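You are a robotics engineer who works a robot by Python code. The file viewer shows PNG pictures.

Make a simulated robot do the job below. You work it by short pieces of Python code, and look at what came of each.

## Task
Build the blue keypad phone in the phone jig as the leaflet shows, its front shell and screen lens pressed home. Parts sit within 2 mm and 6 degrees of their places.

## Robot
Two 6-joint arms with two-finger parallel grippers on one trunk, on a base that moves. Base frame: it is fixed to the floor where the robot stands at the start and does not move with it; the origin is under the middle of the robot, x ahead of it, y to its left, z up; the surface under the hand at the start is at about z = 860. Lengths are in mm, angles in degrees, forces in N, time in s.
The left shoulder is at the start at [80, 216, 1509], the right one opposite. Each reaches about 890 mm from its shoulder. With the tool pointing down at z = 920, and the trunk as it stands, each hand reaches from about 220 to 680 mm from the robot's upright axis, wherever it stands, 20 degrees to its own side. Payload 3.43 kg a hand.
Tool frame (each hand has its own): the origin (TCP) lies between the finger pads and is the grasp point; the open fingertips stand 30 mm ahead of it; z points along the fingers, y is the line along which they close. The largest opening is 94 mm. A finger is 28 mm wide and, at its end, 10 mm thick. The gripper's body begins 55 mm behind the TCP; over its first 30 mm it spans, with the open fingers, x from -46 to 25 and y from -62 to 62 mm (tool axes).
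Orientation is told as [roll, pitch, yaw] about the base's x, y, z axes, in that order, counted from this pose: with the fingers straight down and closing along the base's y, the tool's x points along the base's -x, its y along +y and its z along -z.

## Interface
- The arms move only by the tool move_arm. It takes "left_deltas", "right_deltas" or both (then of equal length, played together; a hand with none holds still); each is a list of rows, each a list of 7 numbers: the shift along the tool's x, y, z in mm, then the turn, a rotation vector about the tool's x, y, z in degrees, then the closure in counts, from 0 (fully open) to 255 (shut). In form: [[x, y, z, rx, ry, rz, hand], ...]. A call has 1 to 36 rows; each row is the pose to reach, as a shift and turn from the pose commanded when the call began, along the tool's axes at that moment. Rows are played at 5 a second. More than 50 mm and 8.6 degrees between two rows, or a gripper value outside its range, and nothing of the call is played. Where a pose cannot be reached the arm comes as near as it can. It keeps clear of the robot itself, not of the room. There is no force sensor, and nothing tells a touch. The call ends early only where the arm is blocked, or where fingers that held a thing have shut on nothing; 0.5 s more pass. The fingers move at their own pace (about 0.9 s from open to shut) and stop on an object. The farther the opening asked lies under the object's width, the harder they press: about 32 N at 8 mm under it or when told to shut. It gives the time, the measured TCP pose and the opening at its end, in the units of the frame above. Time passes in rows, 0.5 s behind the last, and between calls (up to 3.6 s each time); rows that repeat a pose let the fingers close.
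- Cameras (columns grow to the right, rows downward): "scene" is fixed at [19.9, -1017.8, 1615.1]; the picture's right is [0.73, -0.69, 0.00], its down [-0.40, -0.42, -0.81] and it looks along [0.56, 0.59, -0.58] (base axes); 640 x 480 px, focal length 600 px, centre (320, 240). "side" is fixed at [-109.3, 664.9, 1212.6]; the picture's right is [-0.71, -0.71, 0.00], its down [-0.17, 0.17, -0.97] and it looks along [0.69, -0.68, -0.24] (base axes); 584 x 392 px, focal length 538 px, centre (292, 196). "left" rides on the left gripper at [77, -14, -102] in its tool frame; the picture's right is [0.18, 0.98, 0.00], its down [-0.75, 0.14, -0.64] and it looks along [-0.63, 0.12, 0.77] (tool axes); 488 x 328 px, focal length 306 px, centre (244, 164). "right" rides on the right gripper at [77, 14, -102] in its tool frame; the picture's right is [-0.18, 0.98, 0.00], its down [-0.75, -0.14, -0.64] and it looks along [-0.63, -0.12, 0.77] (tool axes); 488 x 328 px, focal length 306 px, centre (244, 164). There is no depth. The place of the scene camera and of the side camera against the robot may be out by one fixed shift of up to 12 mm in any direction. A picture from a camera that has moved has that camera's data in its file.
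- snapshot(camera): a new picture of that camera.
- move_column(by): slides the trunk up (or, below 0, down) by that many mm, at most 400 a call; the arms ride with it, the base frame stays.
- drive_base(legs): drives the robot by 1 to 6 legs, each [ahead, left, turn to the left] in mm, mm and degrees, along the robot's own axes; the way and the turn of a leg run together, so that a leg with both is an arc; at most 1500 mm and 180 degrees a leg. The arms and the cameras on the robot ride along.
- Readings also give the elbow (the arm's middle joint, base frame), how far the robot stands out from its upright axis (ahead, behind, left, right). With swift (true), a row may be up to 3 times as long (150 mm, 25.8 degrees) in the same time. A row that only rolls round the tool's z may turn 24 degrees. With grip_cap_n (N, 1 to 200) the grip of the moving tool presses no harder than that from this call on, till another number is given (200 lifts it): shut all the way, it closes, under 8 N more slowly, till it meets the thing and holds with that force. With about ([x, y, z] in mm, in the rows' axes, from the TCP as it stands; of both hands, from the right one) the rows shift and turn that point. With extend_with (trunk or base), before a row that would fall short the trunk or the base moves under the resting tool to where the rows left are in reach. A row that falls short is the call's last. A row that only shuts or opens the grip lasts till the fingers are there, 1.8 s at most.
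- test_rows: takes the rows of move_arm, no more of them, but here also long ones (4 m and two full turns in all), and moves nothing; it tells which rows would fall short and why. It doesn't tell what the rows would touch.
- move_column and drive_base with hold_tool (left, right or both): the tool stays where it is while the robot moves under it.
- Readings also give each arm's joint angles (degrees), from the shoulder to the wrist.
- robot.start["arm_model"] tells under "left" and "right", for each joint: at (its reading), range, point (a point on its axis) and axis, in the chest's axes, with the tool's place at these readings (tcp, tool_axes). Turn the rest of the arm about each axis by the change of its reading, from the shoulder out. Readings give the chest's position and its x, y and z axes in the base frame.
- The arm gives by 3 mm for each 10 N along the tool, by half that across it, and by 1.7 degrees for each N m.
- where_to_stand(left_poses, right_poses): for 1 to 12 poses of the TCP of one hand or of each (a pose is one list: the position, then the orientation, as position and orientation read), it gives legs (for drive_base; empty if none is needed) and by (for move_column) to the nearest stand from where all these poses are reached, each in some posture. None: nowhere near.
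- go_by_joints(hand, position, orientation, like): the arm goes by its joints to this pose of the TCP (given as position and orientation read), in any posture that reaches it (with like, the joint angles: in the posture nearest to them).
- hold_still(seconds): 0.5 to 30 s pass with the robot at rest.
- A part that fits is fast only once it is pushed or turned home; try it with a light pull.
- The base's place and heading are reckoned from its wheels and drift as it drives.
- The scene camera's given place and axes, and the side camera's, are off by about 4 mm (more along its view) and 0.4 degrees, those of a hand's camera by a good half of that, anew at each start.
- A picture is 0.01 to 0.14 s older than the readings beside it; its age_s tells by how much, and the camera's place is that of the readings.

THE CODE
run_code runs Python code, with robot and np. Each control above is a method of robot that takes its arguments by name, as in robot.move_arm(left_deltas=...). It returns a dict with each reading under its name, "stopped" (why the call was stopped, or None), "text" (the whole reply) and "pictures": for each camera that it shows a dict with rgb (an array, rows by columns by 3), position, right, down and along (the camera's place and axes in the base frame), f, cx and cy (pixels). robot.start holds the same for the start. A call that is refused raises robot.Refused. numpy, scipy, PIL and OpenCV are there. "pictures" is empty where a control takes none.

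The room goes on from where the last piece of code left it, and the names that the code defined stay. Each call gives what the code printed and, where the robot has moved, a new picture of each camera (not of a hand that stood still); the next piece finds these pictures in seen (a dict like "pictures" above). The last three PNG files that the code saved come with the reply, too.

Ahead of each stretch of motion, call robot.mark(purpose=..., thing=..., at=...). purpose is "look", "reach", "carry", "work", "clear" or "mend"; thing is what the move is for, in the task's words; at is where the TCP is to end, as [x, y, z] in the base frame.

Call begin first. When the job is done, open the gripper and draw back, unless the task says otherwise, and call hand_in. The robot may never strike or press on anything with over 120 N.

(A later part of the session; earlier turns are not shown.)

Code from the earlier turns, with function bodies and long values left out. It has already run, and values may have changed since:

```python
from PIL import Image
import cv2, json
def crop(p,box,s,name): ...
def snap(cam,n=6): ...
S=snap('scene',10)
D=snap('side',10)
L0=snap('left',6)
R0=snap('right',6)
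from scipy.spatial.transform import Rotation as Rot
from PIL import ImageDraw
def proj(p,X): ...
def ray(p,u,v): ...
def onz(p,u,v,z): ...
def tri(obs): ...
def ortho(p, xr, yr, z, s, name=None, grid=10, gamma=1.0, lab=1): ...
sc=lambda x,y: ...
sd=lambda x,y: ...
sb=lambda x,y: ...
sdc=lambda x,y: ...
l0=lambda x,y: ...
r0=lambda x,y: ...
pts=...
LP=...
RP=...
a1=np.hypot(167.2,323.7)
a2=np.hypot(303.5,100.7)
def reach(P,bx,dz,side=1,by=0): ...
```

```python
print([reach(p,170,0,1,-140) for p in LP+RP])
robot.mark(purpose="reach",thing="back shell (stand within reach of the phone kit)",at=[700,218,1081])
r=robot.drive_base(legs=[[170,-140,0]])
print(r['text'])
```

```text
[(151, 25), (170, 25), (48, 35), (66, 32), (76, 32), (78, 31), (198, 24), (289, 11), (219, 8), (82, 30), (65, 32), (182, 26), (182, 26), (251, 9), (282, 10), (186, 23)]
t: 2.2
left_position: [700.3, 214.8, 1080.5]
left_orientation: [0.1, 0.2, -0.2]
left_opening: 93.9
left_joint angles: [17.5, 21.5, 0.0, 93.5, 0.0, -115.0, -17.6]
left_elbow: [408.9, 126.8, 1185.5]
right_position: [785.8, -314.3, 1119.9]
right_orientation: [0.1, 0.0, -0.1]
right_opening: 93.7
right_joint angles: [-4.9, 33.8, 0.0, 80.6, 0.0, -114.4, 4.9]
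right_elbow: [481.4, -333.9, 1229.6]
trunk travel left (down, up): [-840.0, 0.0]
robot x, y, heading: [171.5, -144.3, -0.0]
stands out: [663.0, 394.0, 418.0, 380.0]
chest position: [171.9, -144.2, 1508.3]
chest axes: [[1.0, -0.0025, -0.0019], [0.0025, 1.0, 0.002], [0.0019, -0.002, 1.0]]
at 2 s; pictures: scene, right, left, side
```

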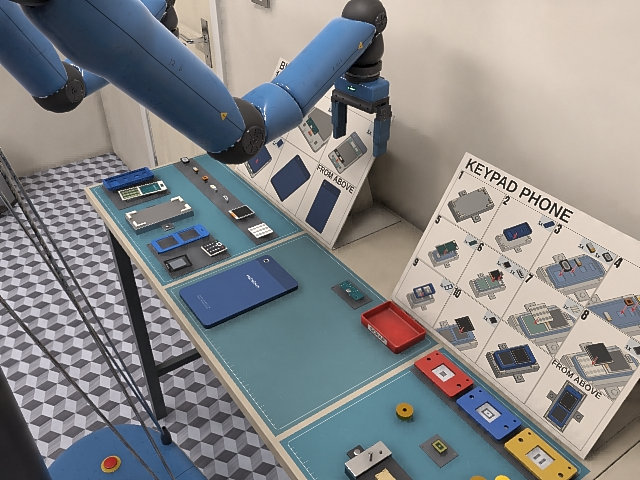

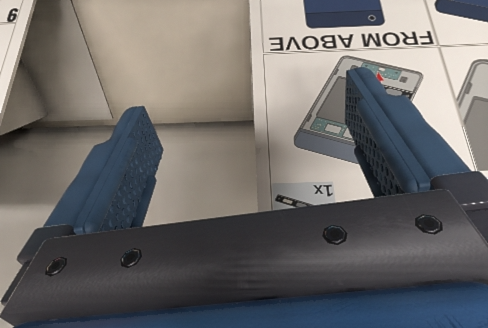

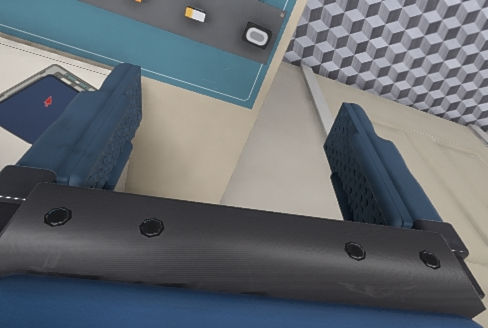

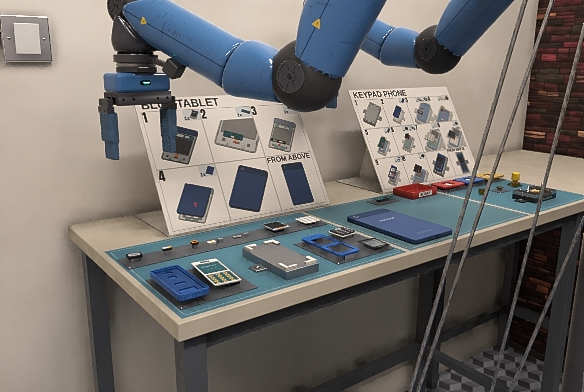

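```python
import pickle
R0m=np.diag([-1.,1,-1])
def Rof(rpy): return Rot.from_euler('xyz',rpy,degrees=True).as_matrix()@R0m
def rpyof(R): return Rot.from_matrix(R@R0m.T).as_euler('xyz',degrees=True)
CMD={'p':np.array([700.5,214.3,1080.7]),'R':Rof([0,0,0]),'g':0}
LAST=r; LOG=[]; V={}
def cnt(op): return float(np.clip(255*(1-op/94.),0,255))
def view(name,n=8):
    q=snap('left',n); q['cp']=CMD['p'].copy(); q['cR']=CMD['R'].copy(); q['rp']=np.array(LAST['left_position']); q['ro']=np.array(LAST['left_orientation']); q['op']=LAST['left_opening']; q['q']=LAST['left_joint angles']; q['name']=name
    q['given']={k:np.array(q[k]) for k in('position','right','down','along')}
    V[name]=q; return q
def play(poses,cap=None,verbose=True):
    # poses: list of (p,R,g) absolute
    global LAST
    rows=[]
    for p,R,g in poses:
        d=CMD['R'].T@(np.asarray(p)-CMD['p']); rv=Rot.from_matrix(CMD['R'].T@R).as_rotvec(degrees=True)
        rows.append([float(x) for x in (*np.round(d,4),*np.round(rv,5),g)])
    kw={} if cap is None else {'grip_cap_n':cap}
    r=robot.move_arm(left_deltas=rows,**kw); LAST=r
    CMD['prev']=(CMD['p'].copy(),CMD['R'].copy())
    CMD['p']=np.array(poses[-1][0],float);CMD['R']=poses[-1][1].copy();CMD['g']=poses[-1][2]
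    LOG.append((CMD['p'].copy(),rpyof(CMD['R']),np.array(r['left_position']),np.array(r['left_orientation']),r['left_opening'],r['stopped']))
    if r['stopped']: print('STOPPED',r['text'])
    elif verbose: print('t',r['t'],'cmd',CMD['p'],rpyof(CMD['R']),'read-cmd',np.array(r['left_position'])-CMD['p'],r['left_orientation'],'open',r['left_opening'],'trunk',r['trunk travel left (down, up)'][1])
    return r
def path(wps,rpy=None,g=None,step=35,rad=25,n=None,rspan=(0,1),gspan=(0,1),rstep=8.3):
    # smooth path from CMD through waypoints with rounded corners, eased
    P=[CMD['p']]+[np.array(w,float) for w in wps]; pts=[P[0]]
    for i in range(1,len(P)-1):
        a,b,c=P[i-1],P[i],P[i+1]; la=np.linalg.norm(b-a); lc=np.linalg.norm(c-b)
        ra=min(rad,la*.5); rc=min(rad,lc*.5); s=b+(a-b)/la*ra; e=b+(c-b)/lc*rc
        for t in np.linspace(0,1,12): pts.append((1-t)**2*s+2*t*(1-t)*b+t*t*e)
    pts.append(P[-1]); pts=np.array(pts); sl=np.r_[0,np.cumsum(np.linalg.norm(np.diff(pts,axis=0),axis=1)+1e-9)]
    R1=CMD['R'] if rpy is None else Rof(rpy); rv=Rot.from_matrix(CMD['R'].T@R1).as_rotvec(); ang=np.degrees(np.linalg.norm(rv))
    if n is None: n=int(max(2,np.ceil(sl[-1]*1.4/step),np.ceil(ang/rstep/(rspan[1]-rspan[0]))))
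    g0=CMD['g']; g1=g0 if g is None else g; out=[]
    for i in range(1,n+1):
        t=i/n; e=0.2*t+0.8*(3*t*t-2*t**3); s=e*sl[-1]
        p=np.array([np.interp(s,sl,pts[:,k]) for k in range(3)])
        tr=np.clip((t-rspan[0])/(rspan[1]-rspan[0]),0,1); tg=np.clip((t-gspan[0])/(gspan[1]-gspan[0]),0,1)
        out.append((p,CMD['R']@Rot.from_rotvec(rv*tr).as_matrix(),g0+(g1-g0)*tg))
    return out
def show(q,name,box=(0,0,488,240),s=3,gamma=0.8,flip=False):
    a=(255*(np.clip(q['f32'],0,255)/255)**gamma).astype(np.uint8)
    im=Image.fromarray(a).crop(box); im=im.resize((int(im.width*s),int(im.height*s)),Image.BICUBIC)
    if flip: im=im.rotate(180)
    if name: im.save(name)
    return im
view('v0')
robot.mark(purpose="reach",thing="back shell",at=[535,243,955])
play(path([[535,243,955]],[0,0,-7],cnt(70),step=45))
show(view('v1'),'a.png')
for k in V: q=V[k]; print(q['cR'].T@(q['position']-q['rp']),[q['cR'].T@q[a]*100 for a in('right','down','along')])
```

```text
t 4.1 cmd [535. 243. 955.] [ 0.  0. -7.] read-cmd [-2.1  0.9 -1.9] [-0.2, 0.0, -7.0] open 69.9 trunk 0.0
[  76.1  -14.7 -101.9] [array([18.19, 98.33, -0.32]), array([-75.56,  13.78, -64.04]), array([-62.93,  11.89,  76.8 ])]
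[  77.09  -13.8  -102.  ] [array([18.53, 98.27,  0.34]), array([-75.58,  14.47, -63.87]), array([-62.81,  11.58,  76.95])]
at 4 s; pictures: scene, left, side, a.png
```

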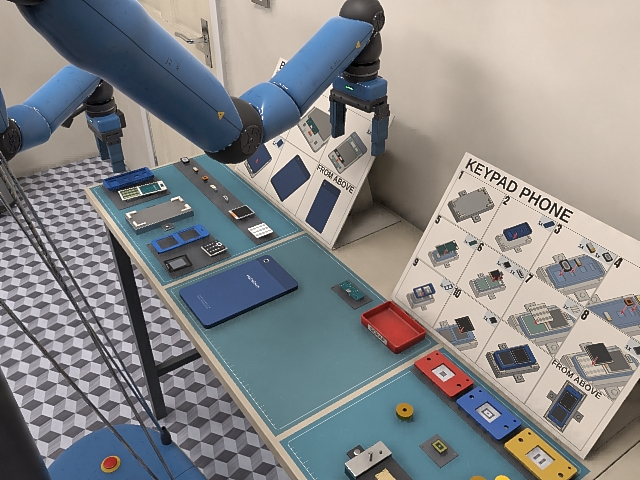

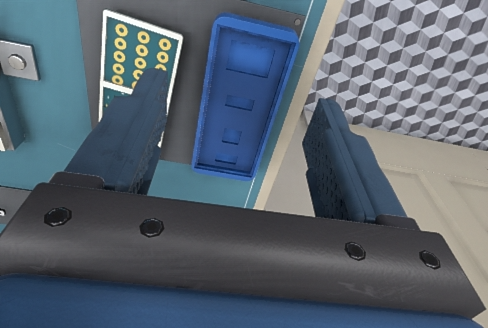

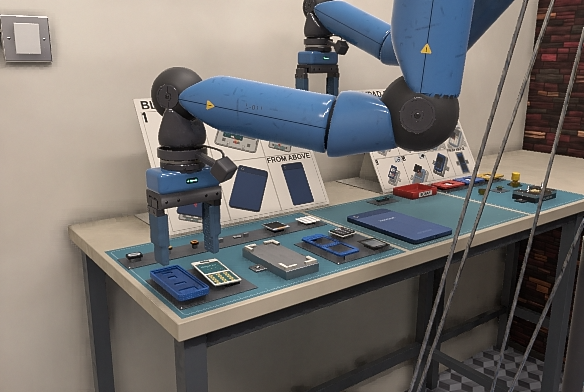

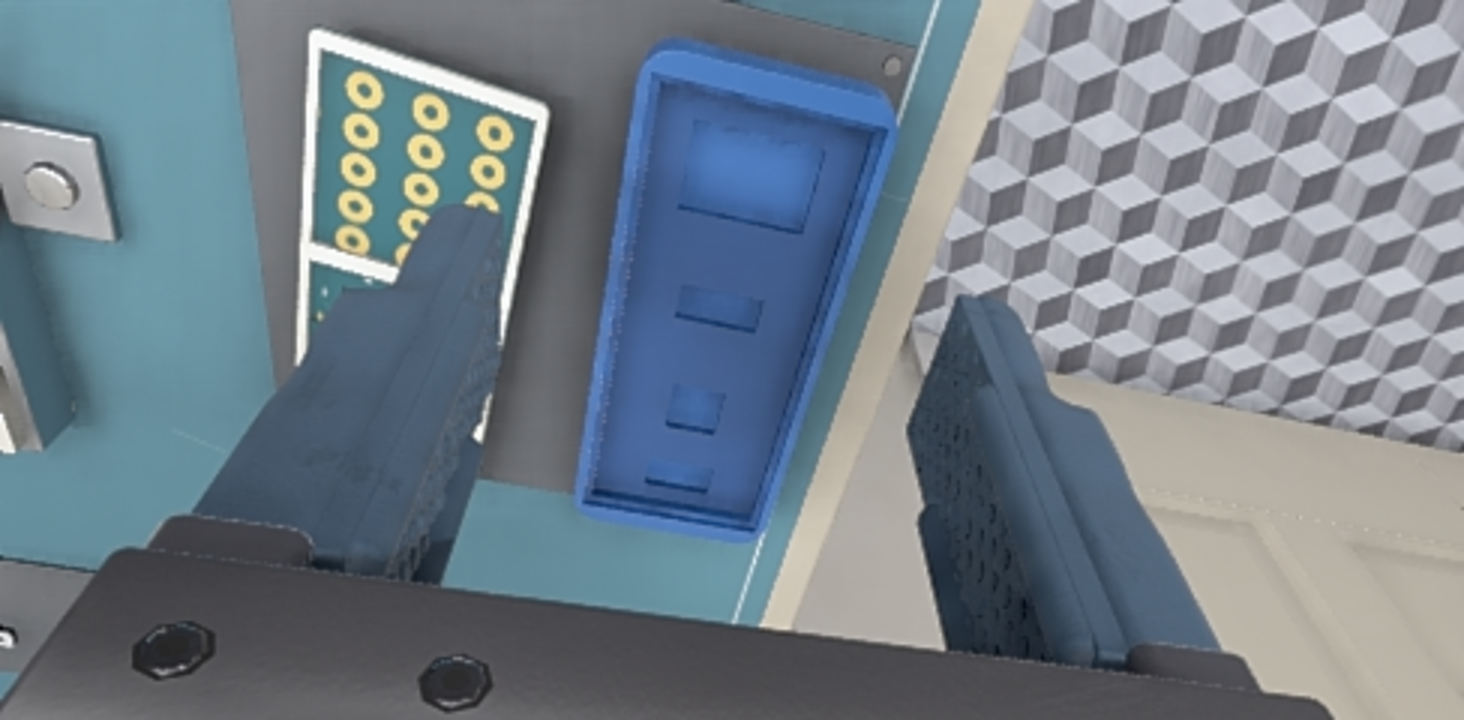

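```python
def zoom(q,box,s,gamma=0.7,lo=0,hi=255,ticks=10,pts=None,lines=None):
    a=np.clip((q['f32']-lo)/(hi-lo),0,1)**gamma*255
    im=Image.fromarray(a.astype(np.uint8)).crop(box); im=im.resize((int(im.width*s),int(im.height*s)),Image.BICUBIC)
    d=ImageDraw.Draw(im,'RGBA')
    if ticks:
        for u in range(-(-box[0]//ticks)*ticks,box[2],ticks):
            d.text(((u-box[0])*s-8,8),str(u),fill=(255,255,0,255)); d.line([((u-box[0])*s,0),((u-box[0])*s,7)],fill=(255,255,0,255))
            for v in range(-(-box[1]//ticks)*ticks,box[3],ticks):
                x,y=(u-box[0])*s,(v-box[1])*s; d.ellipse([x-1,y-1,x+1,y+1],fill=(255,255,0,160))
        for v in range(-(-box[1]//ticks)*ticks,box[3],ticks):
            d.text((8,(v-box[1])*s-5),str(v),fill=(255,255,0,255)); d.line([(0,(v-box[1])*s),(7,(v-box[1])*s)],fill=(255,255,0,255))
    for u,v in (pts if pts is not None else []):
        x,y=(u-box[0])*s,(v-box[1])*s; d.line([(x-4,y),(x+4,y)],fill=(255,0,0,255)); d.line([(x,y-4),(x,y+4)],fill=(255,0,0,255))
    for ln,col in (lines or []):
        d.line([((u-box[0])*s,(v-box[1])*s) for u,v in ln],fill=col)
    return im
def hcat(ims,name,vert=False):
    if vert:
        o=Image.new('RGB',(max(i.width for i in ims),sum(i.height+4 for i in ims))); y=0
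        for i in ims: o.paste(i,(0,y)); y+=i.height+4
    else:
        o=Image.new('RGB',(sum(i.width+4 for i in ims),max(i.height for i in ims))); x=0
        for i in ims: o.paste(i,(x,0)); x+=i.width+4
    if name: o.save(name)
    return o
q=view('v1',24)
hcat([zoom(q,(100,55,180,175),8,hi=170),zoom(q,(290,85,380,205),8,hi=170)],'a.png')
zoom(q,(180,5,320,190),7,hi=220).save('b.png')
hcat([zoom(V['v0'],(70,50,155,170),8,hi=170),zoom(V['v0'],(315,90,405,210),8,hi=170)],'c.png')
```

```text
at 4 s; pictures: a.png, b.png, c.png
```

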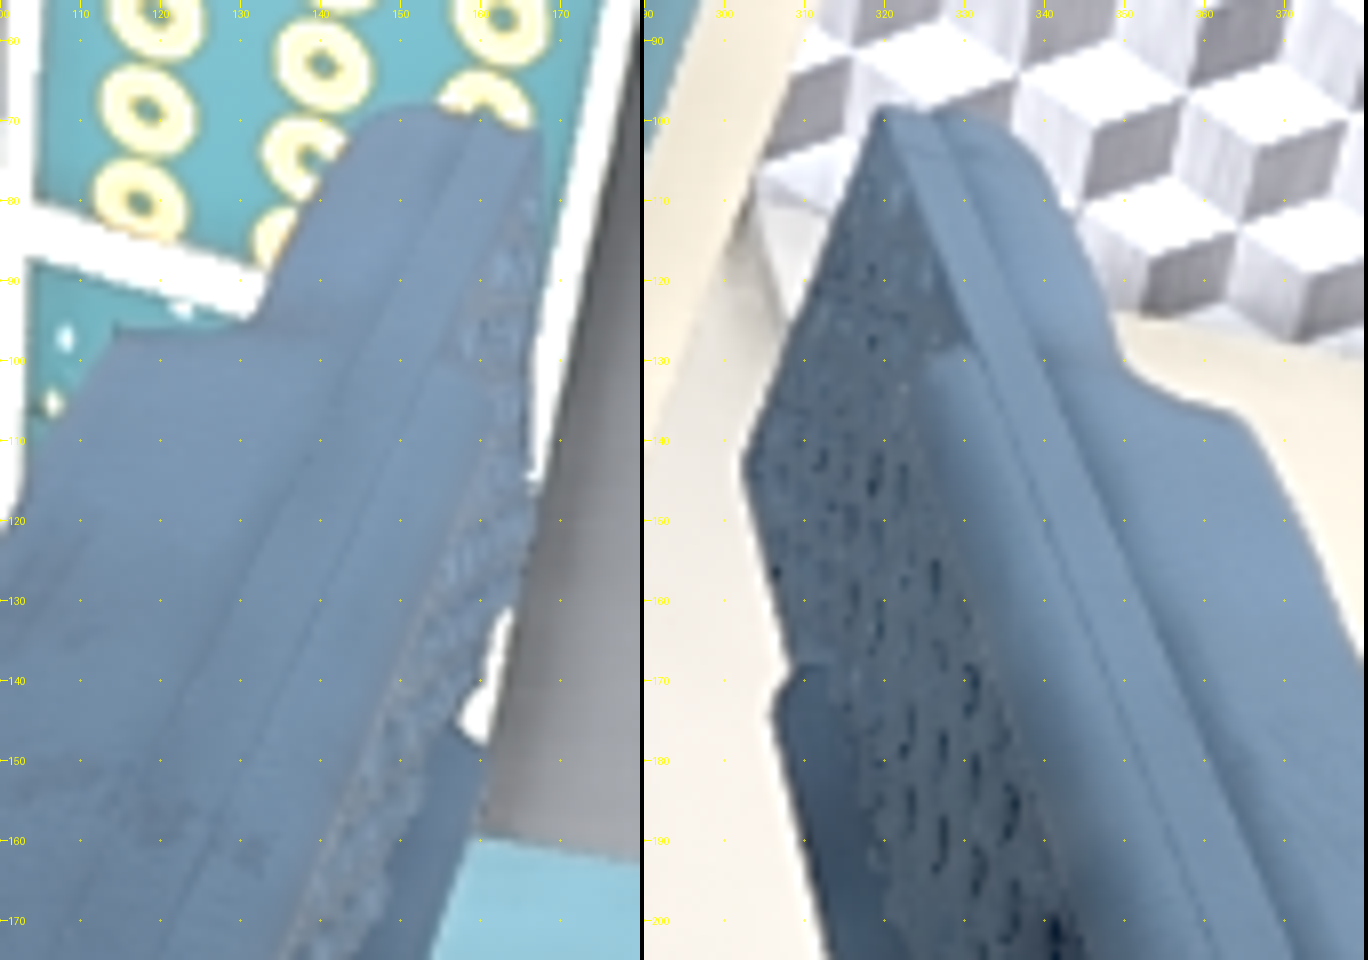

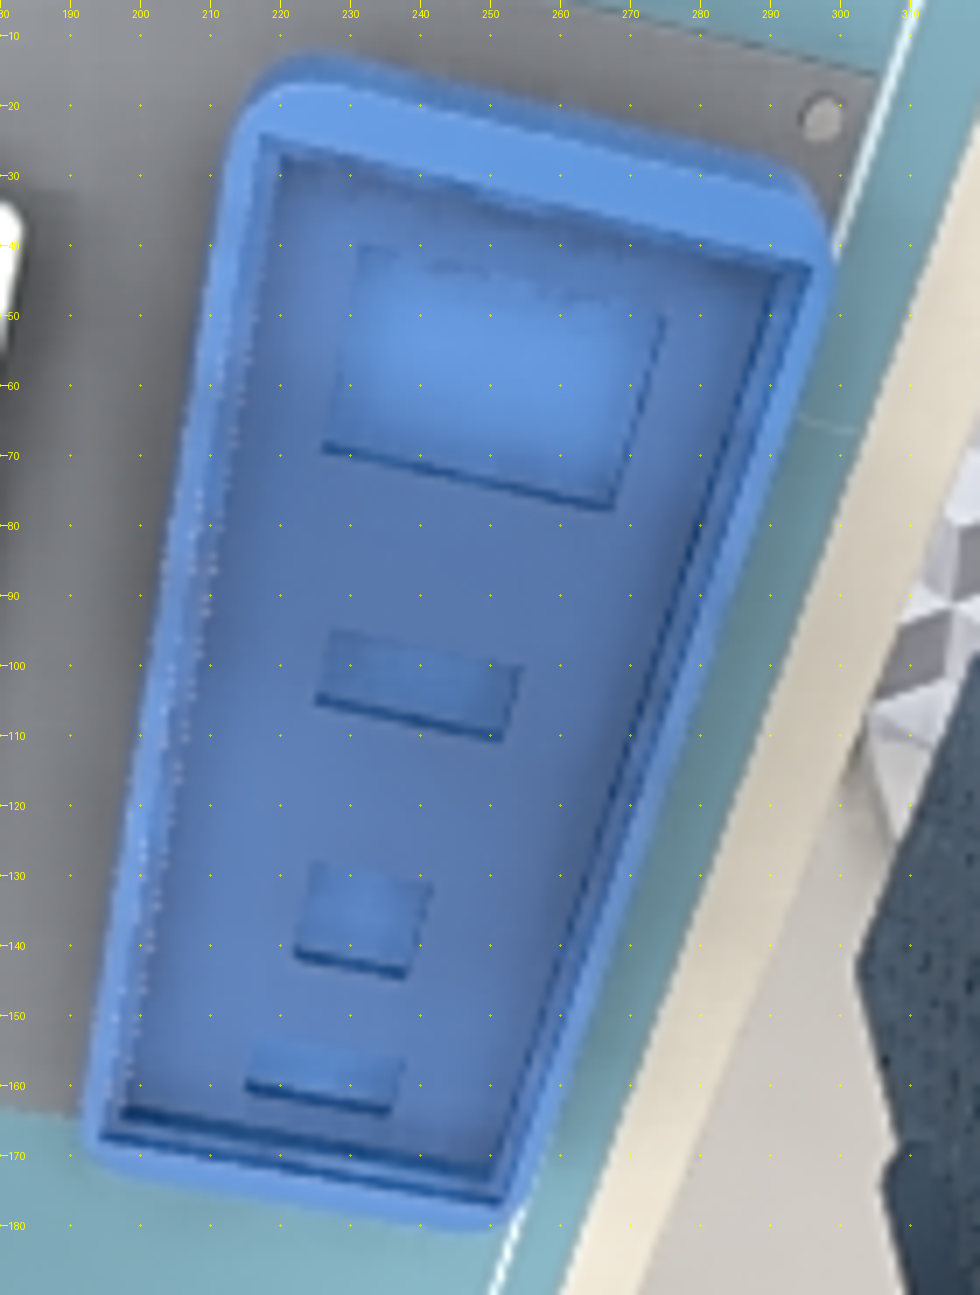

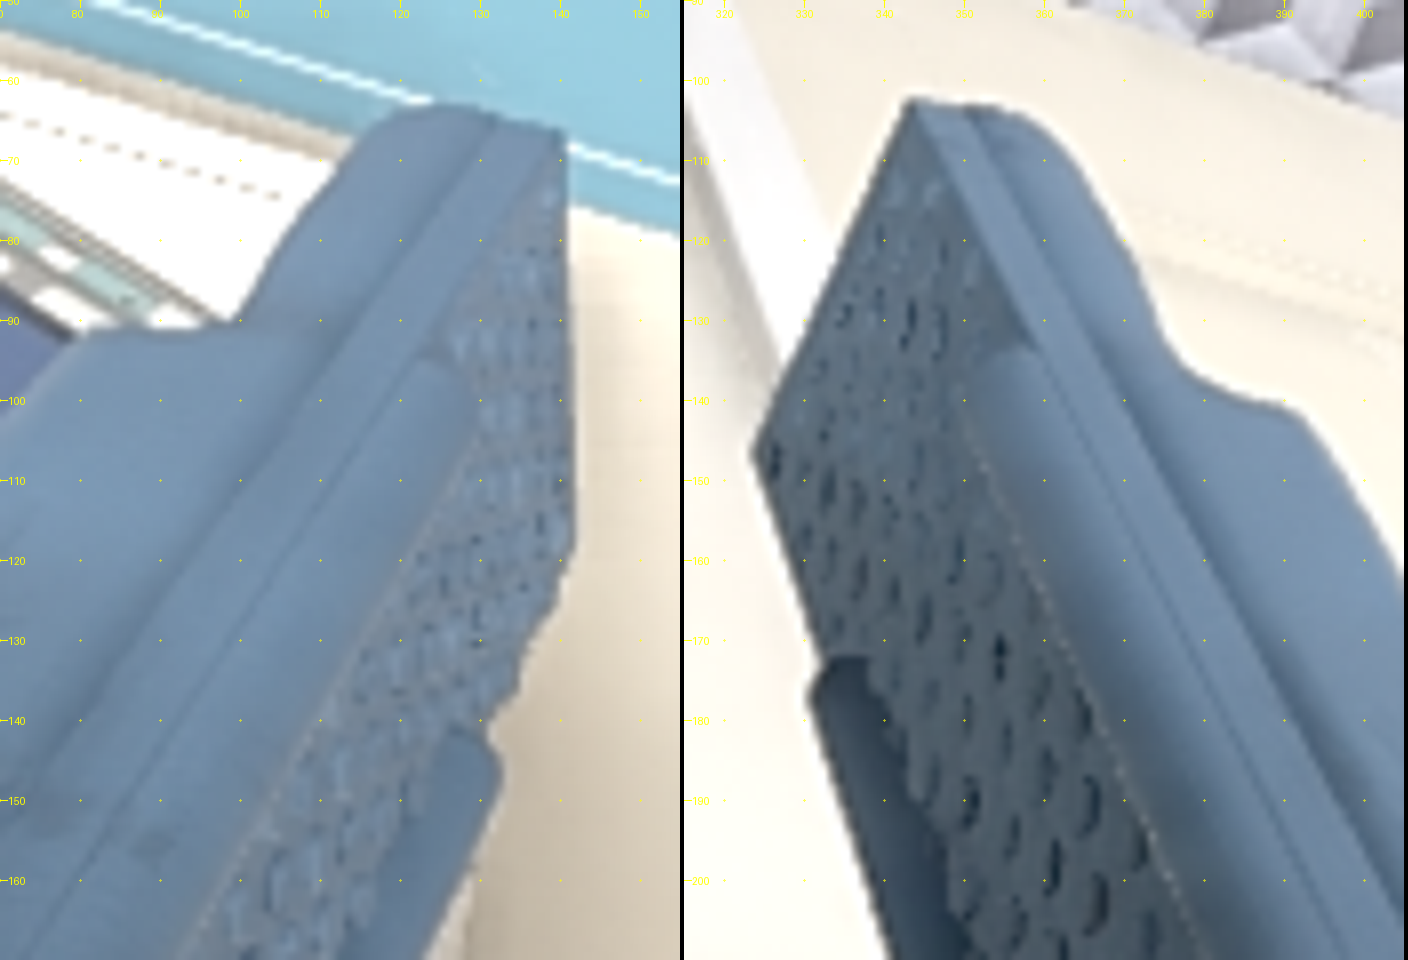

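```python
from scipy.optimize import least_squares
al=np.array([-0.6306,0.11875,0.767]); al/=np.linalg.norm(al); ri=np.array([0.1845,0.98285,0.0]); ri-=al*(ri@al); ri/=np.linalg.norm(ri); do=np.cross(al,ri)
CN=np.stack([ri,do,al],1); CP0=np.array([77.,-14,-102]); print(CN.T)
def mkcam(pos,Rc,f=306.2): return {'position':pos,'right':Rc[:,0],'down':Rc[:,1],'along':Rc[:,2],'f':f,'cx':244.,'cy':164.}
def toolcam(h): return mkcam(CP0+h[:3],Rot.from_rotvec(np.radians(h[3:6])).as_matrix()@CN)
FO=[(69.9,-1,1,167.6,71.2),(69.9,-1,-1,166.0,121.5),(69.9,1,1,319.0,98.0),(69.9,1,-1,302.0,143.2),(93.9,-1,1,140.8,66.4),(93.9,-1,-1,142.0,118.0),(93.9,1,1,342.8,102.2),(93.9,1,-1,323.2,146.6)]
def fres(x,w=None):
    c=toolcam(x); return np.concatenate([proj(c,[sx*x[6],sy*(op/2+x[7]),30])-[u,v] for op,sy,sx,u,v in FO])
s=least_squares(lambda x:np.r_[fres(x)/0.3,x[:3]/3,x[3:6]/0.25],np.r_[np.zeros(6),14,0]); print(s.x,fres(s.x)); print(np.sqrt(np.diag(np.linalg.inv(s.jac.T@s.jac))))
HE=s.x[:6].copy()
def setcam(q,p=None,R=None,h=None):
    h=HE if h is None else h; p=q['cp'] if p is None else p; R=q['cR'] if R is None else R
    c=toolcam(h); q['position']=p+R@c['position']
    for a in('right','down','along'): q[a]=R@c[a]
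    q['p']=p;q['R']=R
    return q
q=setcam(V['v1'],V['v1']['rp'])
for z in (876,880,884):
    a=[onz(q,u,v,z) for u,v in((217,24),(296,43.2),(251.8,177.3),(194,167.5))]; print(z,np.mean(a,0),[np.linalg.norm(a[i]-a[i-1]).round(1) for i in range(4)],np.degrees(np.arctan2(*(a[2]+a[3]-a[0]-a[1])[1::-1])))
D1=snap('side',8)
zoom(D1,(140,240,250,315),11,gamma=0.8).save('a.png')
```

```text
[[ 0.18  0.98 -0.  ]
 [-0.75  0.14 -0.64]
 [-0.63  0.12  0.77]]
[-1.1   1.53 -1.63  0.08  0.02 -0.08 13.63  1.13] [ 0.05 -0.02  0.1   0.2   0.2   0.06 -0.08 -0.06 -0.18 -0.01  0.05 -0.1  -0.08  0.03 -0.05 -0.1 ]
[0.81 0.61 1.1  0.19 0.23 0.11 0.13 0.34]
876 [563.32 243.19 876.  ] [np.float64(107.8), np.float64(46.3), np.float64(107.6), np.float64(46.2)] -9.056883228649564
880 [560.95 243.13 880.  ] [np.float64(105.4), np.float64(45.3), np.float64(105.2), np.float64(45.2)] -9.056883228649564
884 [558.57 243.08 884.  ] [np.float64(103.0), np.float64(44.3), np.float64(102.8), np.float64(44.2)] -9.056883228649594
at 4 s; pictures: a.png
```

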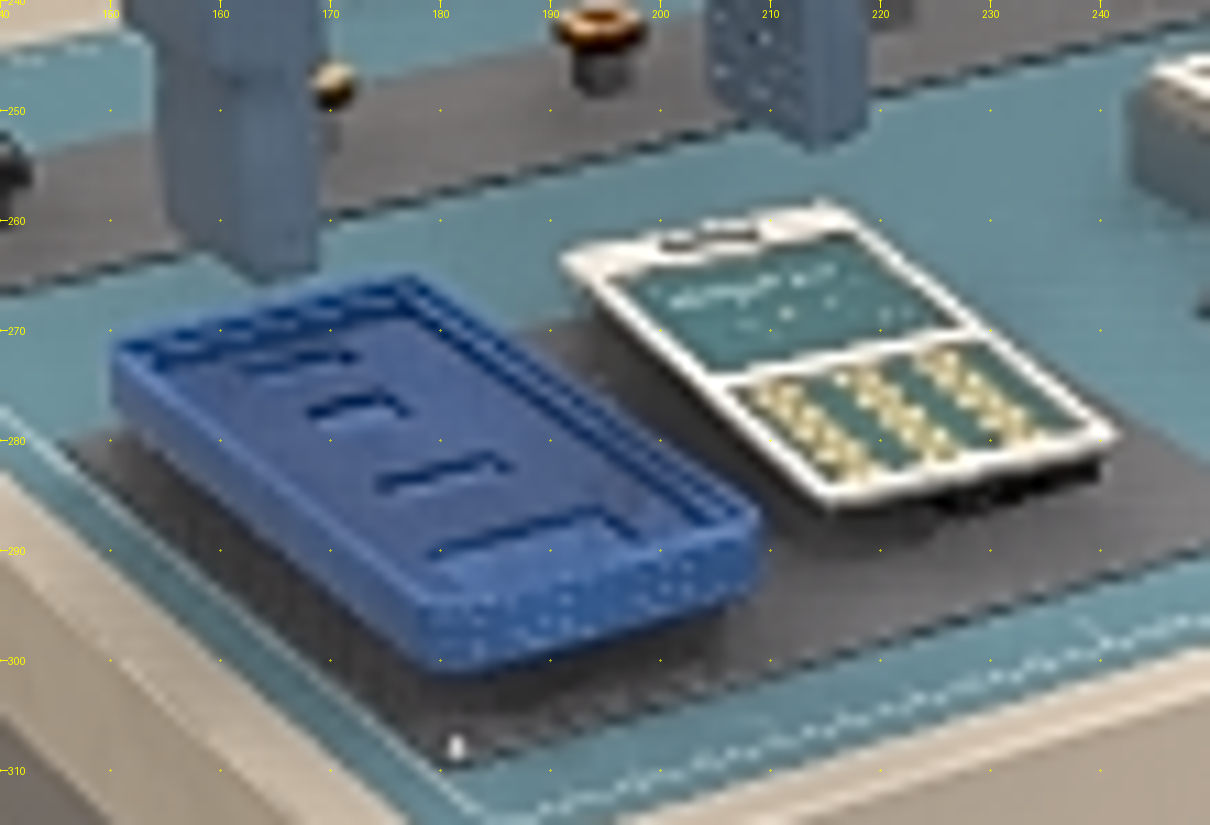

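```python
robot.mark(purpose="reach",thing="back shell",at=[561,243,904])
play(path([[563,242.2,930],[563,242.2,905.5]],[0,0,-9.05],cnt(62),step=20,rspan=(0,.6),gspan=(0,.6)))
q=view('v2',12); show(q,'a.png'); print(q['cR'].T@(q['position']-q['rp']))
D2=snap('side',8)
zoom(D2,(140,240,250,315),9,gamma=0.8).save('b.png')
```

```text
t 5.5 cmd [563.  242.2 905.5] [ 0.    0.   -9.05] read-cmd [-2.6  2.4  0.5] [-0.3, 0.2, -8.9] open 62.3 trunk 0.0
[  76.71  -13.03 -102.1 ]
at 5 s; pictures: scene, left, side, a.png, b.png
```

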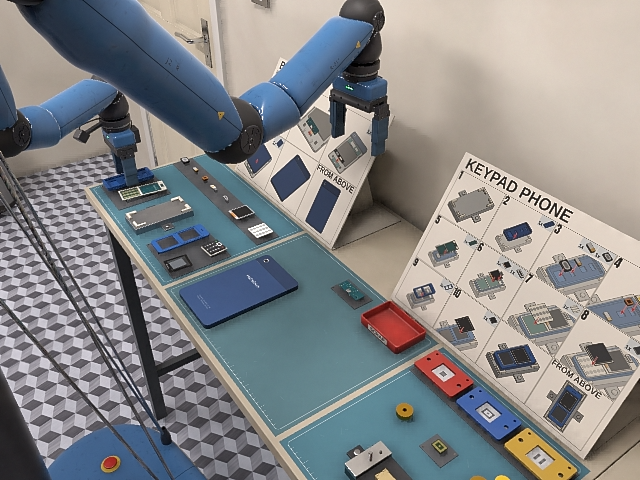

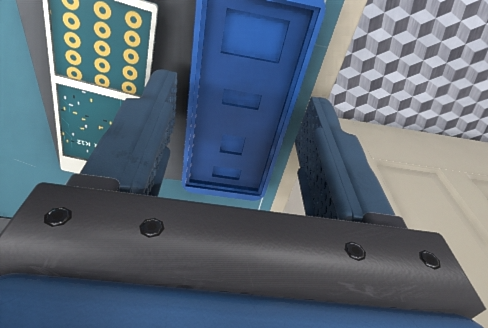

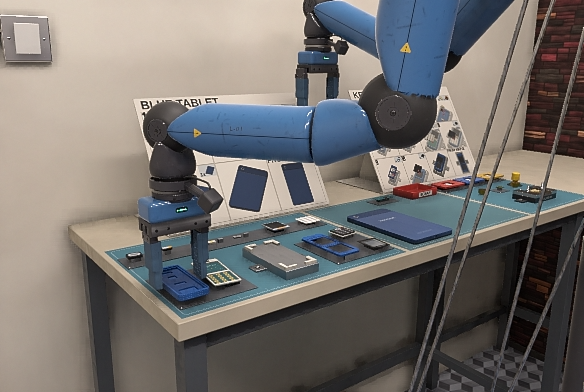

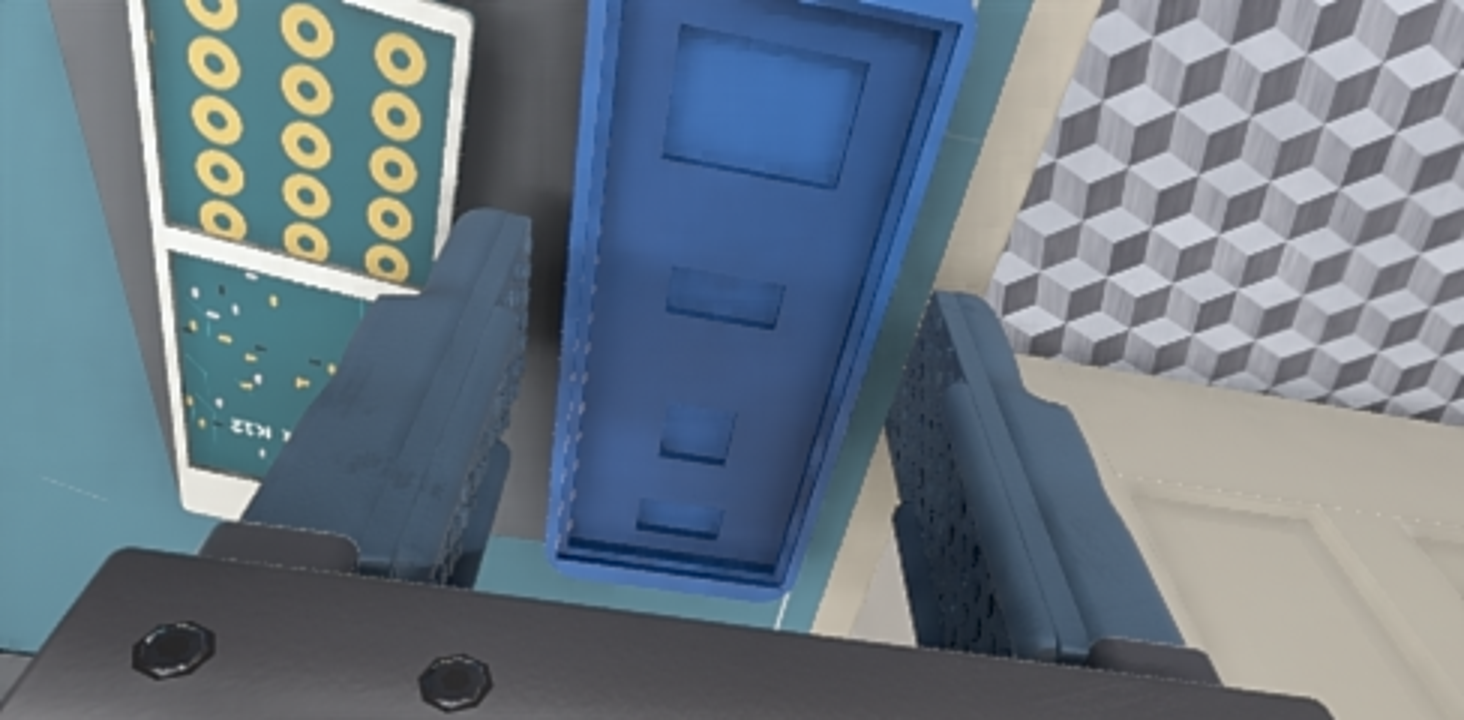

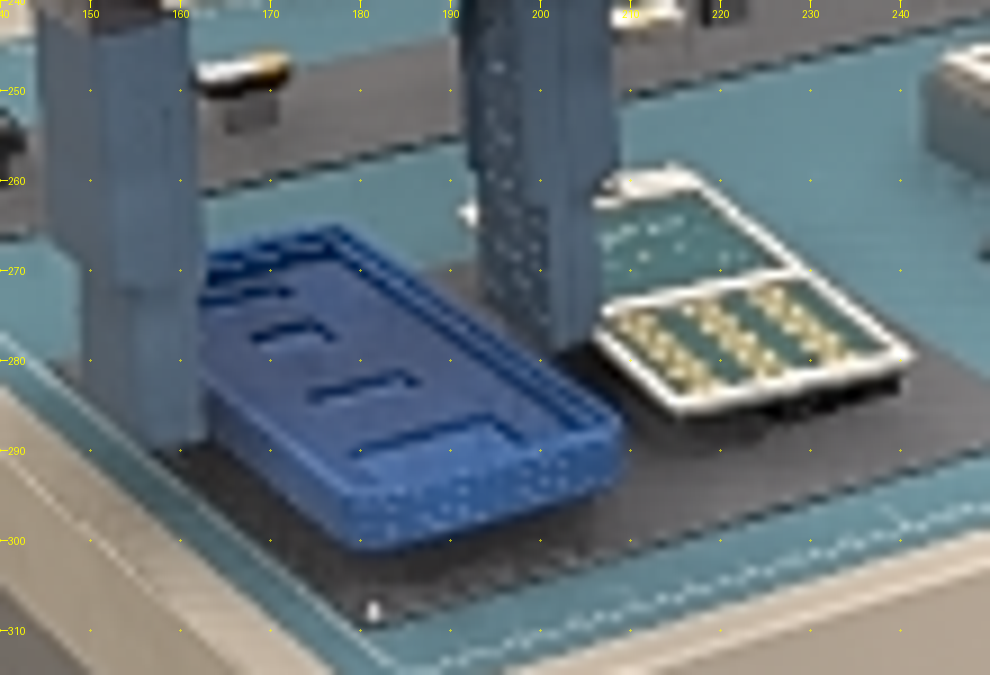

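```python
src=r'''
from scipy.ndimage import map_coordinates, gaussian_filter1d
PV={}; PR={}; OBS={}; OBJ={}; RECT={}
def par(n,v,s): PV[n]=float(v); PR[n]=(float(v),float(s))
class Rec(dict):
    def __init__(s): s.used=set()
    def __getitem__(s,k):
        v=PV[k]; s.used.add(k); return v
_cc={}
def ev(e,P):
    if not isinstance(e,str): return e
    if e not in _cc: _cc[e]=compile(e,'','eval')
    return eval(_cc[e],{},P)
def rv3(a,b,c):
    v=np.radians([a,b,c]); t=np.linalg.norm(v)
    K=np.array([[0,-v[2],v[1]],[v[2],0,-v[0]],[-v[1],v[0],0]])
    return np.eye(3)+K if t<1e-9 else np.eye(3)+np.sin(t)/t*K+(1-np.cos(t))/t/t*K@K
def addview(n,sp=0.4,sr=0.1):
    for a in 'xyz': par(n+'_'+a,0,sp); par(n+'_r'+a,0,sr)
    par(n+'_op',V[n]['op'],0.2)
def vpose(n,P=PV):
    q=V[n]; return q['cp']+[P[n+'_x'],P[n+'_y'],P[n+'_z']], rv3(P[n+'_rx']+P['g_rx'],P[n+'_ry']+P['g_ry'],P[n+'_rz'])@q['cR']
def tcam(P=PV): return CP0+[P['h_x'],P['h_y'],P['h_z']], rv3(P['h_rx'],P['h_ry'],P['h_rz'])@CN
def vcam(n,P=PV):
    p,R=vpose(n,P); c,C=tcam(P); return mkcam(p+R@c,R@C)
def sync():
    for n,q in V.items():
        if n+'_x' in PV: q.update(vcam(n))
def addobj(o,x,y,z,a,frame='w',s=(5,5,5,5),tilt=0.01):
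    OBJ[o]=frame
    for k,v,ss in zip('xyza',(x,y,z,a),s): par(o+'_'+k,v,ss)
    par(o+'_rx',0,tilt); par(o+'_ry',0,tilt)
def opose(o,P=PV):
    return np.array([P[o+'_x'],P[o+'_y'],P[o+'_z']]), rv3(0,0,P[o+'_a'])@rv3(P[o+'_rx'],P[o+'_ry'],0)
def ocam(n,o,P=PV):
    # camera in the object's frame. frame 't': hand frame (x ahead, y left, z up; origin at the fingertips' middle)
    if OBJ[o]=='t':
        c,C=tcam(P); c=R0m@c+[0,0,30]; C=R0m@C
    else:
        p,R=vpose(n,P); c,C=tcam(P); c=p+R@c; C=R@C
    if o=='hand': return mkcam(c,C)
    t,Ro=opose(o,P); return mkcam(Ro.T@(c-t),Ro.T@C)
OBJ['hand']='t'
def rect(n,x0,x1,y0,y1,z,m=1.5): RECT[n]=(x0,x1,y0,y1,z,m)
def seg(e,P=PV,trim=True):
    if isinstance(e,tuple): return np.array([[ev(c,P) for c in p] for p in e],float)
    n,s=e.split('.'); r=RECT[n]; m=r[5] if trim else 0; z=ev(r[4],P)
    if s in 'nf':
        x=ev(r[0 if s=='n' else 1],P); return np.array([[x,ev(r[2],PV)+m,z],[x,ev(r[3],PV)-m,z]])
    y=ev(r[2 if s=='r' else 3],P); return np.array([[ev(r[0],PV)+m,y,z],[ev(r[1],PV)-m,y,z]])
def boxpts(x0,x1,y0,y1,z0,z1): return np.array([[x,y,z] for x in(x0,x1) for y in(y0,y1) for z in(z0,z1)],float)
def fillhull(m,uv): cv2.fillConvexPoly(m,cv2.convexHull(np.round(np.clip(uv,-3000,3000)-.5).astype(np.int32)),1)
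def fmask(n,extra=True):
    q=V[n]; m=np.zeros((328,488),np.uint8); c=ocam(n,'hand'); h=q['op']/2+PV['f_g']
    for s in(1,-1):
        fillhull(m,proj(c,boxpts(-14,14,s*h,s*(h+10),0,22))); fillhull(m,proj(c,boxpts(-14,14,s*(h-2),s*(h+16.5),20,75)))
    fillhull(m,np.array([[38,181],[450,234],[488,310],[488,328],[0,328],[0,232]]))
    if extra:
        for o,b in q.get('occ',[]): fillhull(m,proj(ocam(n,o),boxpts(*b)))
    return cv2.dilate(m,np.ones((7,7),np.uint8))
def findedge(n,o,e,pol=0,rng=2.5,mask=None,ch=None,tr=(0,1),minn=2,thr=1.5,chunk=6):
    q=V[n]; c=ocam(n,o); AB=seg(e); AB=np.array([AB[0]+(AB[1]-AB[0])*t for t in tr]); a,b=proj(c,AB); L=np.linalg.norm(b-a)
    if L<3 or L>2000: return None
    t=(b-a)/L; nn=np.array([-t[1],t[0]])
    if isinstance(e,str):
        out={'n':[-1,0,0],'f':[1,0,0],'r':[0,-1,0],'l':[0,1,0]}[e[-1]]
        if (proj(c,AB[0]+out)-a)@nn<0: nn=-nn
    k=max(2,int(L/chunk)); ds=np.arange(-rng-1.5,rng+1.51,0.125); pts=[]
    for i in range(k):
        ss=(i+(np.arange(8)+.5)/8)*L/k; G=a+ss[:,None,None]*t+ds[None,:,None]*nn
        if G[...,0].min()<1 or G[...,0].max()>487 or G[...,1].min()<1 or G[...,1].max()>327: continue
        C=(a+ss[:,None]*t).astype(int)
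        if mask is not None and mask[C[:,1],C[:,0]].any(): continue
        pr=np.stack([cv2.remap(q['f32'][...,j],(G[...,0]-.5).astype(np.float32),(G[...,1]-.5).astype(np.float32),cv2.INTER_CUBIC).mean(0) for j in range(3)],-1)
        g=gaussian_filter1d(pr,4,axis=0,order=1)*8
        gm=np.linalg.norm(g,axis=1)/1.73 if pol==0 else pol*(g@(np.array(ch) if ch is not None else np.ones(3)/3))
        ok=np.where((gm[1:-1]>gm[:-2])&(gm[1:-1]>=gm[2:])&(abs(ds[1:-1])<=rng)&(gm[1:-1]>thr))[0]+1
        if not len(ok): continue
        j=ok[np.argmax(gm[ok]*np.exp(-.5*(ds[ok]/rng)**2))]; d=ds[j]+0.125*.5*(gm[j-1]-gm[j+1])/(gm[j-1]-2*gm[j]+gm[j+1])
        pts.append((ss.mean(),d))
    if len(pts)<minn: return None
    s,d=np.array(pts).T; w=np.ones(len(s),bool)
    if len(s)>3:
        sl=np.median([(d[j]-d[i])/(s[j]-s[i]) for i in range(len(s)) for j in range(i+1,len(s))]); r=d-sl*s; r-=np.median(r); w=abs(r)<0.5
        if w.sum()<max(2,0.5*len(s)): return None
    s,d=s[w],d[w]; co=np.polyfit(s,d,1); s2=s.mean()+np.array([-1,1])*s.std()
    return np.array([a+x*t+np.polyval(co,x)*nn for x in s2]), len(s)
def meas(n,o,es,rng=2.5,sig=0.15,usemask=True,**kw):
    m=fmask(n,OBJ[o]!='t') if usemask else None; miss=[]
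    for e in (es.split() if isinstance(es,str) else es):
        pol=0
        if isinstance(e,str):
            if e[-1] in '+-': pol=1 if e[-1]=='+' else -1; e=e[:-1]
            r,ss=e.split('.'); el=[r+'.'+s for s in ss]
        else: el=[e]
        for e in el:
            f=findedge(n,o,e,pol,rng,m,**kw); OBS.pop((n,o,e),None)
            if f is None: miss.append(e); continue
            OBS[(n,o,e)]=('e',f[0],np.hypot(sig,0.3/np.sqrt(f[1])))
    return miss
def addpt(n,o,X,uv,sig=0.3): OBS[(n,o,(tuple(X),))]=('p',np.array(uv,float),sig)
def resid(k,P):
    n,o,e=k; ty,d,s=OBS[k]; uv=proj(ocam(n,o,P),seg(e,P))
    if ty=='p': return (uv[0]-d)/s
    t=uv[1]-uv[0]; t/=np.linalg.norm(t); return ((d-uv[0])@np.array([-t[1],t[0]]))/s
COV={}
def solve(it=3,rep=3.0,views=None):
    names=list(PV); ix={n:i for i,n in enumerate(names)}; N=len(names)
    for _ in range(it):
        H=np.diag([1/PR[n][1]**2 for n in names]); g=np.array([(PV[n]-PR[n][0])/PR[n][1]**2 for n in names]); rs={}
        for k in OBS:
            R=Rec(); r=resid(k,R); u=list(R.used); rs[k]=r; x0=np.array([PV[n] for n in u]); jc=JC.get(k)
            if jc is None or jc[0] is not OBS[k] or set(jc[1])!=set(u) or np.abs(np.array([PV[n] for n in jc[1]])-jc[2]).max()>0.3:
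                J=np.zeros((2,len(u)))
                for j,n in enumerate(u):
                    v=PV[n]; PV[n]=v+1e-4; J[:,j]=(resid(k,PV)-r)/1e-4; PV[n]=v
                JC[k]=jc=(OBS[k],u,x0,J)
            u,J=jc[1],jc[3]; w=1/(1+(r@r)/8); I=[ix[n] for n in u]; H[np.ix_(I,I)]+=w*J.T@J; g[I]+=w*J.T@r
        dx=-np.linalg.solve(H,g)
        for n,d in zip(names,dx): PV[n]+=d
    COV['C']=np.linalg.inv(H); COV['ix']=ix; sync()
    if rep:
        rs={k:resid(k,PV) for k in OBS}; print('rms',np.sqrt(np.mean([r@r/2 for r in rs.values()])).round(2),len(rs),'bad:',[(k[0],k[1],k[2],(r*OBS[k][2]).round(1).tolist()) for k,r in rs.items() if abs(r).max()>rep and (views is None or k[0] in views)])
JC={}
def pp(*pre):
    for p in pre: print(' '.join('%s=%.2f(%.2f)'%(n,PV[n],np.sqrt(COV['C'][COV['ix'][n],COV['ix'][n]]) if n in COV['ix'] else -1) for n in PV if n.startswith(p+'_') and PR[n][1]>0.02))
def overlay(n,items,box,s,**kw):
    L=[]
    for o,rs in items:
        c=ocam(n,o)
        for r in rs.split():
            for e in 'nfrl': L.append((proj(c,seg(r+'.'+e,trim=False)),(255,0,0,150)))
    return zoom(V[n],box,s,lines=L,**kw)
def oortho(n,o,xr,yr,z,s,grid=5,gamma=0.7,hi=255,lab=1):
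    c=ocam(n,o); c['f32']=V[n]['f32']*(255/hi); c['rgb']=V[n]['rgb']; ortho(c,xr,yr,z,s,'/tmp/o.bmp',grid,gamma,lab); return Image.open('/tmp/o.bmp').copy()
def fingers(n,rng=2):
    for s in('','-'):
        y=s+'('+n+'_op/2+f_g)'; meas(n,'hand',[((-11,y,0),(11,y,0))],rng,0.2,usemask=False)
'''
open('fit.py','w').write(src); exec(src)
for a,v in zip(('x','y','z'),HE[:3]): par('h_'+a,0,2.5); PV['h_'+a]=v; par('h_r'+a,0,0.25)
par('g_rx',0,0.15);par('g_ry',0,0.15);par('f_g',1,1);par('f_w',13.7,0.5)
for n in('v0','v1','v2'): addview(n)
for op,sy,sx,u,v in FO:
    n='v1' if op<80 else 'v0'; addpt(n,'hand',('%d*f_w'%-sx,'%d*(%s_op/2+f_g)'%(sy,n),0),(u,v),0.3)
def rings(n,box):
    a=V[n]['f32']; y=(a[...,0]-a[...,2]); m=(y>15).astype(np.uint8); out=[]
    N,lab,st,ce=cv2.connectedComponentsWithStats(m); fm=fmask(n)
    for i in range(1,N):
        x0,y0,w,h,A=st[i]
        if A<50 or not(box[0]<ce[i][0]<box[2] and box[1]<ce[i][1]<box[3]) or y0<2 or fm[lab==i].any() or w>25 or h>25: continue
        mm=cv2.dilate((lab==i).astype(np.uint8),np.ones((3,3),np.uint8))>0; wt=np.clip(y+35,0,100)*mm; yy,xx=np.mgrid[:328,:488]
        out.append([(wt*xx).sum()/wt.sum()+.5,(wt*yy).sum()/wt.sum()+.5])
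    return np.array(out)
sync()
for n in('v1','v2'):
    print(n); print(np.array([onz(V[n],u,v,873)[:2] for u,v in rings(n,(40,0,190,100))]).T)
addobj('sh0',563,242.2,881,-9.05)
hcat([oortho(n,'sh0',(-65,65),(-32,32),0,8,hi=200,lab=2) for n in('v1','v2')],'a.png')
```

```text
v1
[]
v2
[[523.03 524.23 527.48 530.74 532.03 535.29 538.56 539.8  543.03 547.54 546.31 550.81]
 [196.91 170.93 182.86 194.82 168.81 180.73 192.71 166.71 178.67 164.57 190.61 176.49]]
at 5 s; pictures: a.png
```

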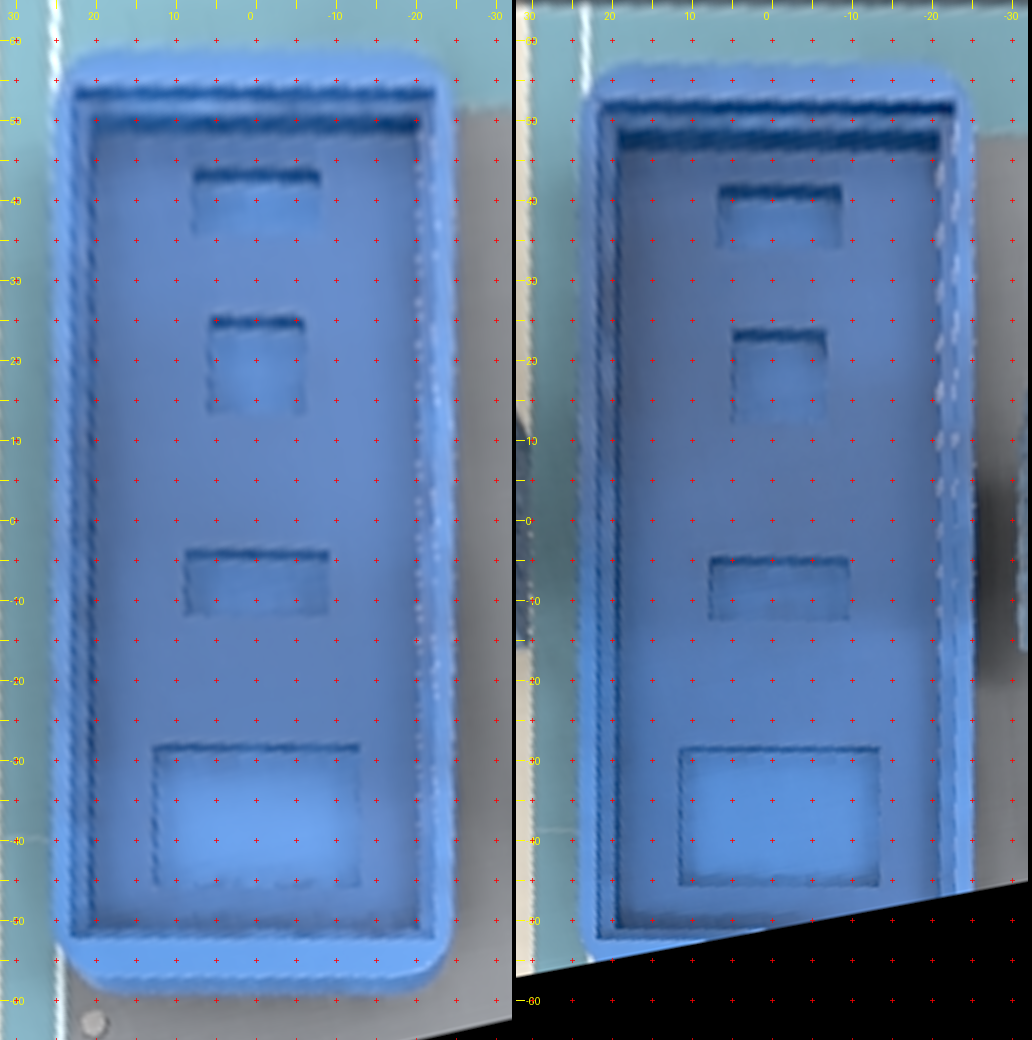

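```python
for k,v in dict(S_L=57.2,S_W=24.7,S_l=52.5,S_w=22.5,S_d1=1.7,S_l2=50.6,S_w2=20.6,S_d2=4.3,S_H=10.5,
 K1_x=-36.3,K1_l=9,K1_w=13.3,K1_d=1.2,K2_x=-6,K2_l=4.1,K2_w=9.1,K2_d=1.5,K3_x=21.7,K3_l=6.1,K3_w=6.1,K3_d=1.8,K4_x=42.4,K4_l=4.1,K4_w=8,K4_d=1.8).items(): par(k,v,2)
rect('so','-S_L','S_L','-S_W','S_W',0,7); rect('sb','-S_L','S_L','-S_W','S_W','-S_H',8); rect('si','-S_l','S_l','-S_w','S_w',0); rect('si2','-S_l','S_l','-S_w','S_w','-S_d1')
rect('sc','-S_l2','S_l2','-S_w2','S_w2','-S_d1'); rect('sf','-S_l2','S_l2','-S_w2','S_w2','-S_d2')
for i in '1234':
    K='K'+i; rect('k'+i,f'{K}_x-{K}_l',f'{K}_x+{K}_l',f'-{K}_w',f'{K}_w','-S_d2',0.8); rect('kb'+i,f'{K}_x-{K}_l',f'{K}_x+{K}_l',f'-{K}_w',f'{K}_w',f'-S_d2-{K}_d',0.8)
SHE='so.flr si.nfl+ si2.f- sc.fl+ sf.f- k1.fl+ k2.fl+ k3.fl+ k4.f+ kb1.f- kb2.f- kb3.f- kb4.f-'
for n in('v1','v2'): print(meas(n,'sh0','so.flr si.nfl+',2.5)); fingers(n)
solve()
for n in('v1','v2'): print(meas(n,'sh0',SHE,1.5))
meas('v1','sh0','so.n- sb.n',1.5); meas('v2','sh0','k1.n+ k2.n+ k3.n+',1.5)
solve(); pp('sh0','S','K1','K2','K3','K4','h','f','v1','v2')
addobj('b0',561,173,873.5,-15)
hcat([oortho(n,'b0',(-65,65),(-32,32),0,8,hi=255,gamma=1,lab=2) for n in('v1','v2')],'a.png')
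```

```text
[]
['si.n']
rms 3.57 23 bad: [('v1', 'sh0', 'so.l', [3.0, 2.5]), ('v2', 'hand', ((-11, '-(v2_op/2+f_g)', 0), (11, '-(v2_op/2+f_g)', 0)), [-0.7, -0.7])]
[]
['si.n']
rms 0.52 57 bad: []
sh0_x=565.87(1.03) sh0_y=241.88(0.32) sh0_z=876.19(1.69) sh0_a=-9.03(0.12)
S_L=58.91(0.52) S_W=25.44(0.23) S_l=54.03(0.48) S_w=23.28(0.21) S_d1=1.85(0.12) S_l2=52.12(0.47) S_w2=21.40(0.20) S_d2=4.79(0.18) S_H=9.10(0.41)
K1_x=-36.65(0.35) K1_l=9.42(0.09) K1_w=13.65(0.14) K1_d=2.47(0.19)
K2_x=-6.21(0.14) K2_l=4.31(0.06) K2_w=9.59(0.12) K2_d=2.36(0.17)
K3_x=22.03(1.42) K3_l=6.43(1.42) K3_w=6.60(0.11) K3_d=2.27(0.18)
K4_x=42.99(1.43) K4_l=4.69(1.43) K4_w=8.00(2.00) K4_d=2.22(0.17)
h_x=-1.98(0.74) h_rx=0.09(0.15) h_y=1.61(0.47) h_ry=0.12(0.18) h_z=-0.64(1.09) h_rz=-0.09(0.09)
f_g=0.68(0.31) f_w=13.51(0.12)
v1_x=-0.11(0.32) v1_rx=-0.04(0.09) v1_y=-0.35(0.30) v1_ry=0.01(0.09) v1_z=-0.51(0.36) v1_rz=0.00(0.08) v1_op=70.06(0.14)
v2_x=0.09(0.32) v2_rx=0.02(0.09) v2_y=0.36(0.30) v2_ry=0.02(0.09) v2_z=0.54(0.35) v2_rz=-0.01(0.08) v2_op=62.08(0.16)
at 5 s; pictures: a.png
```

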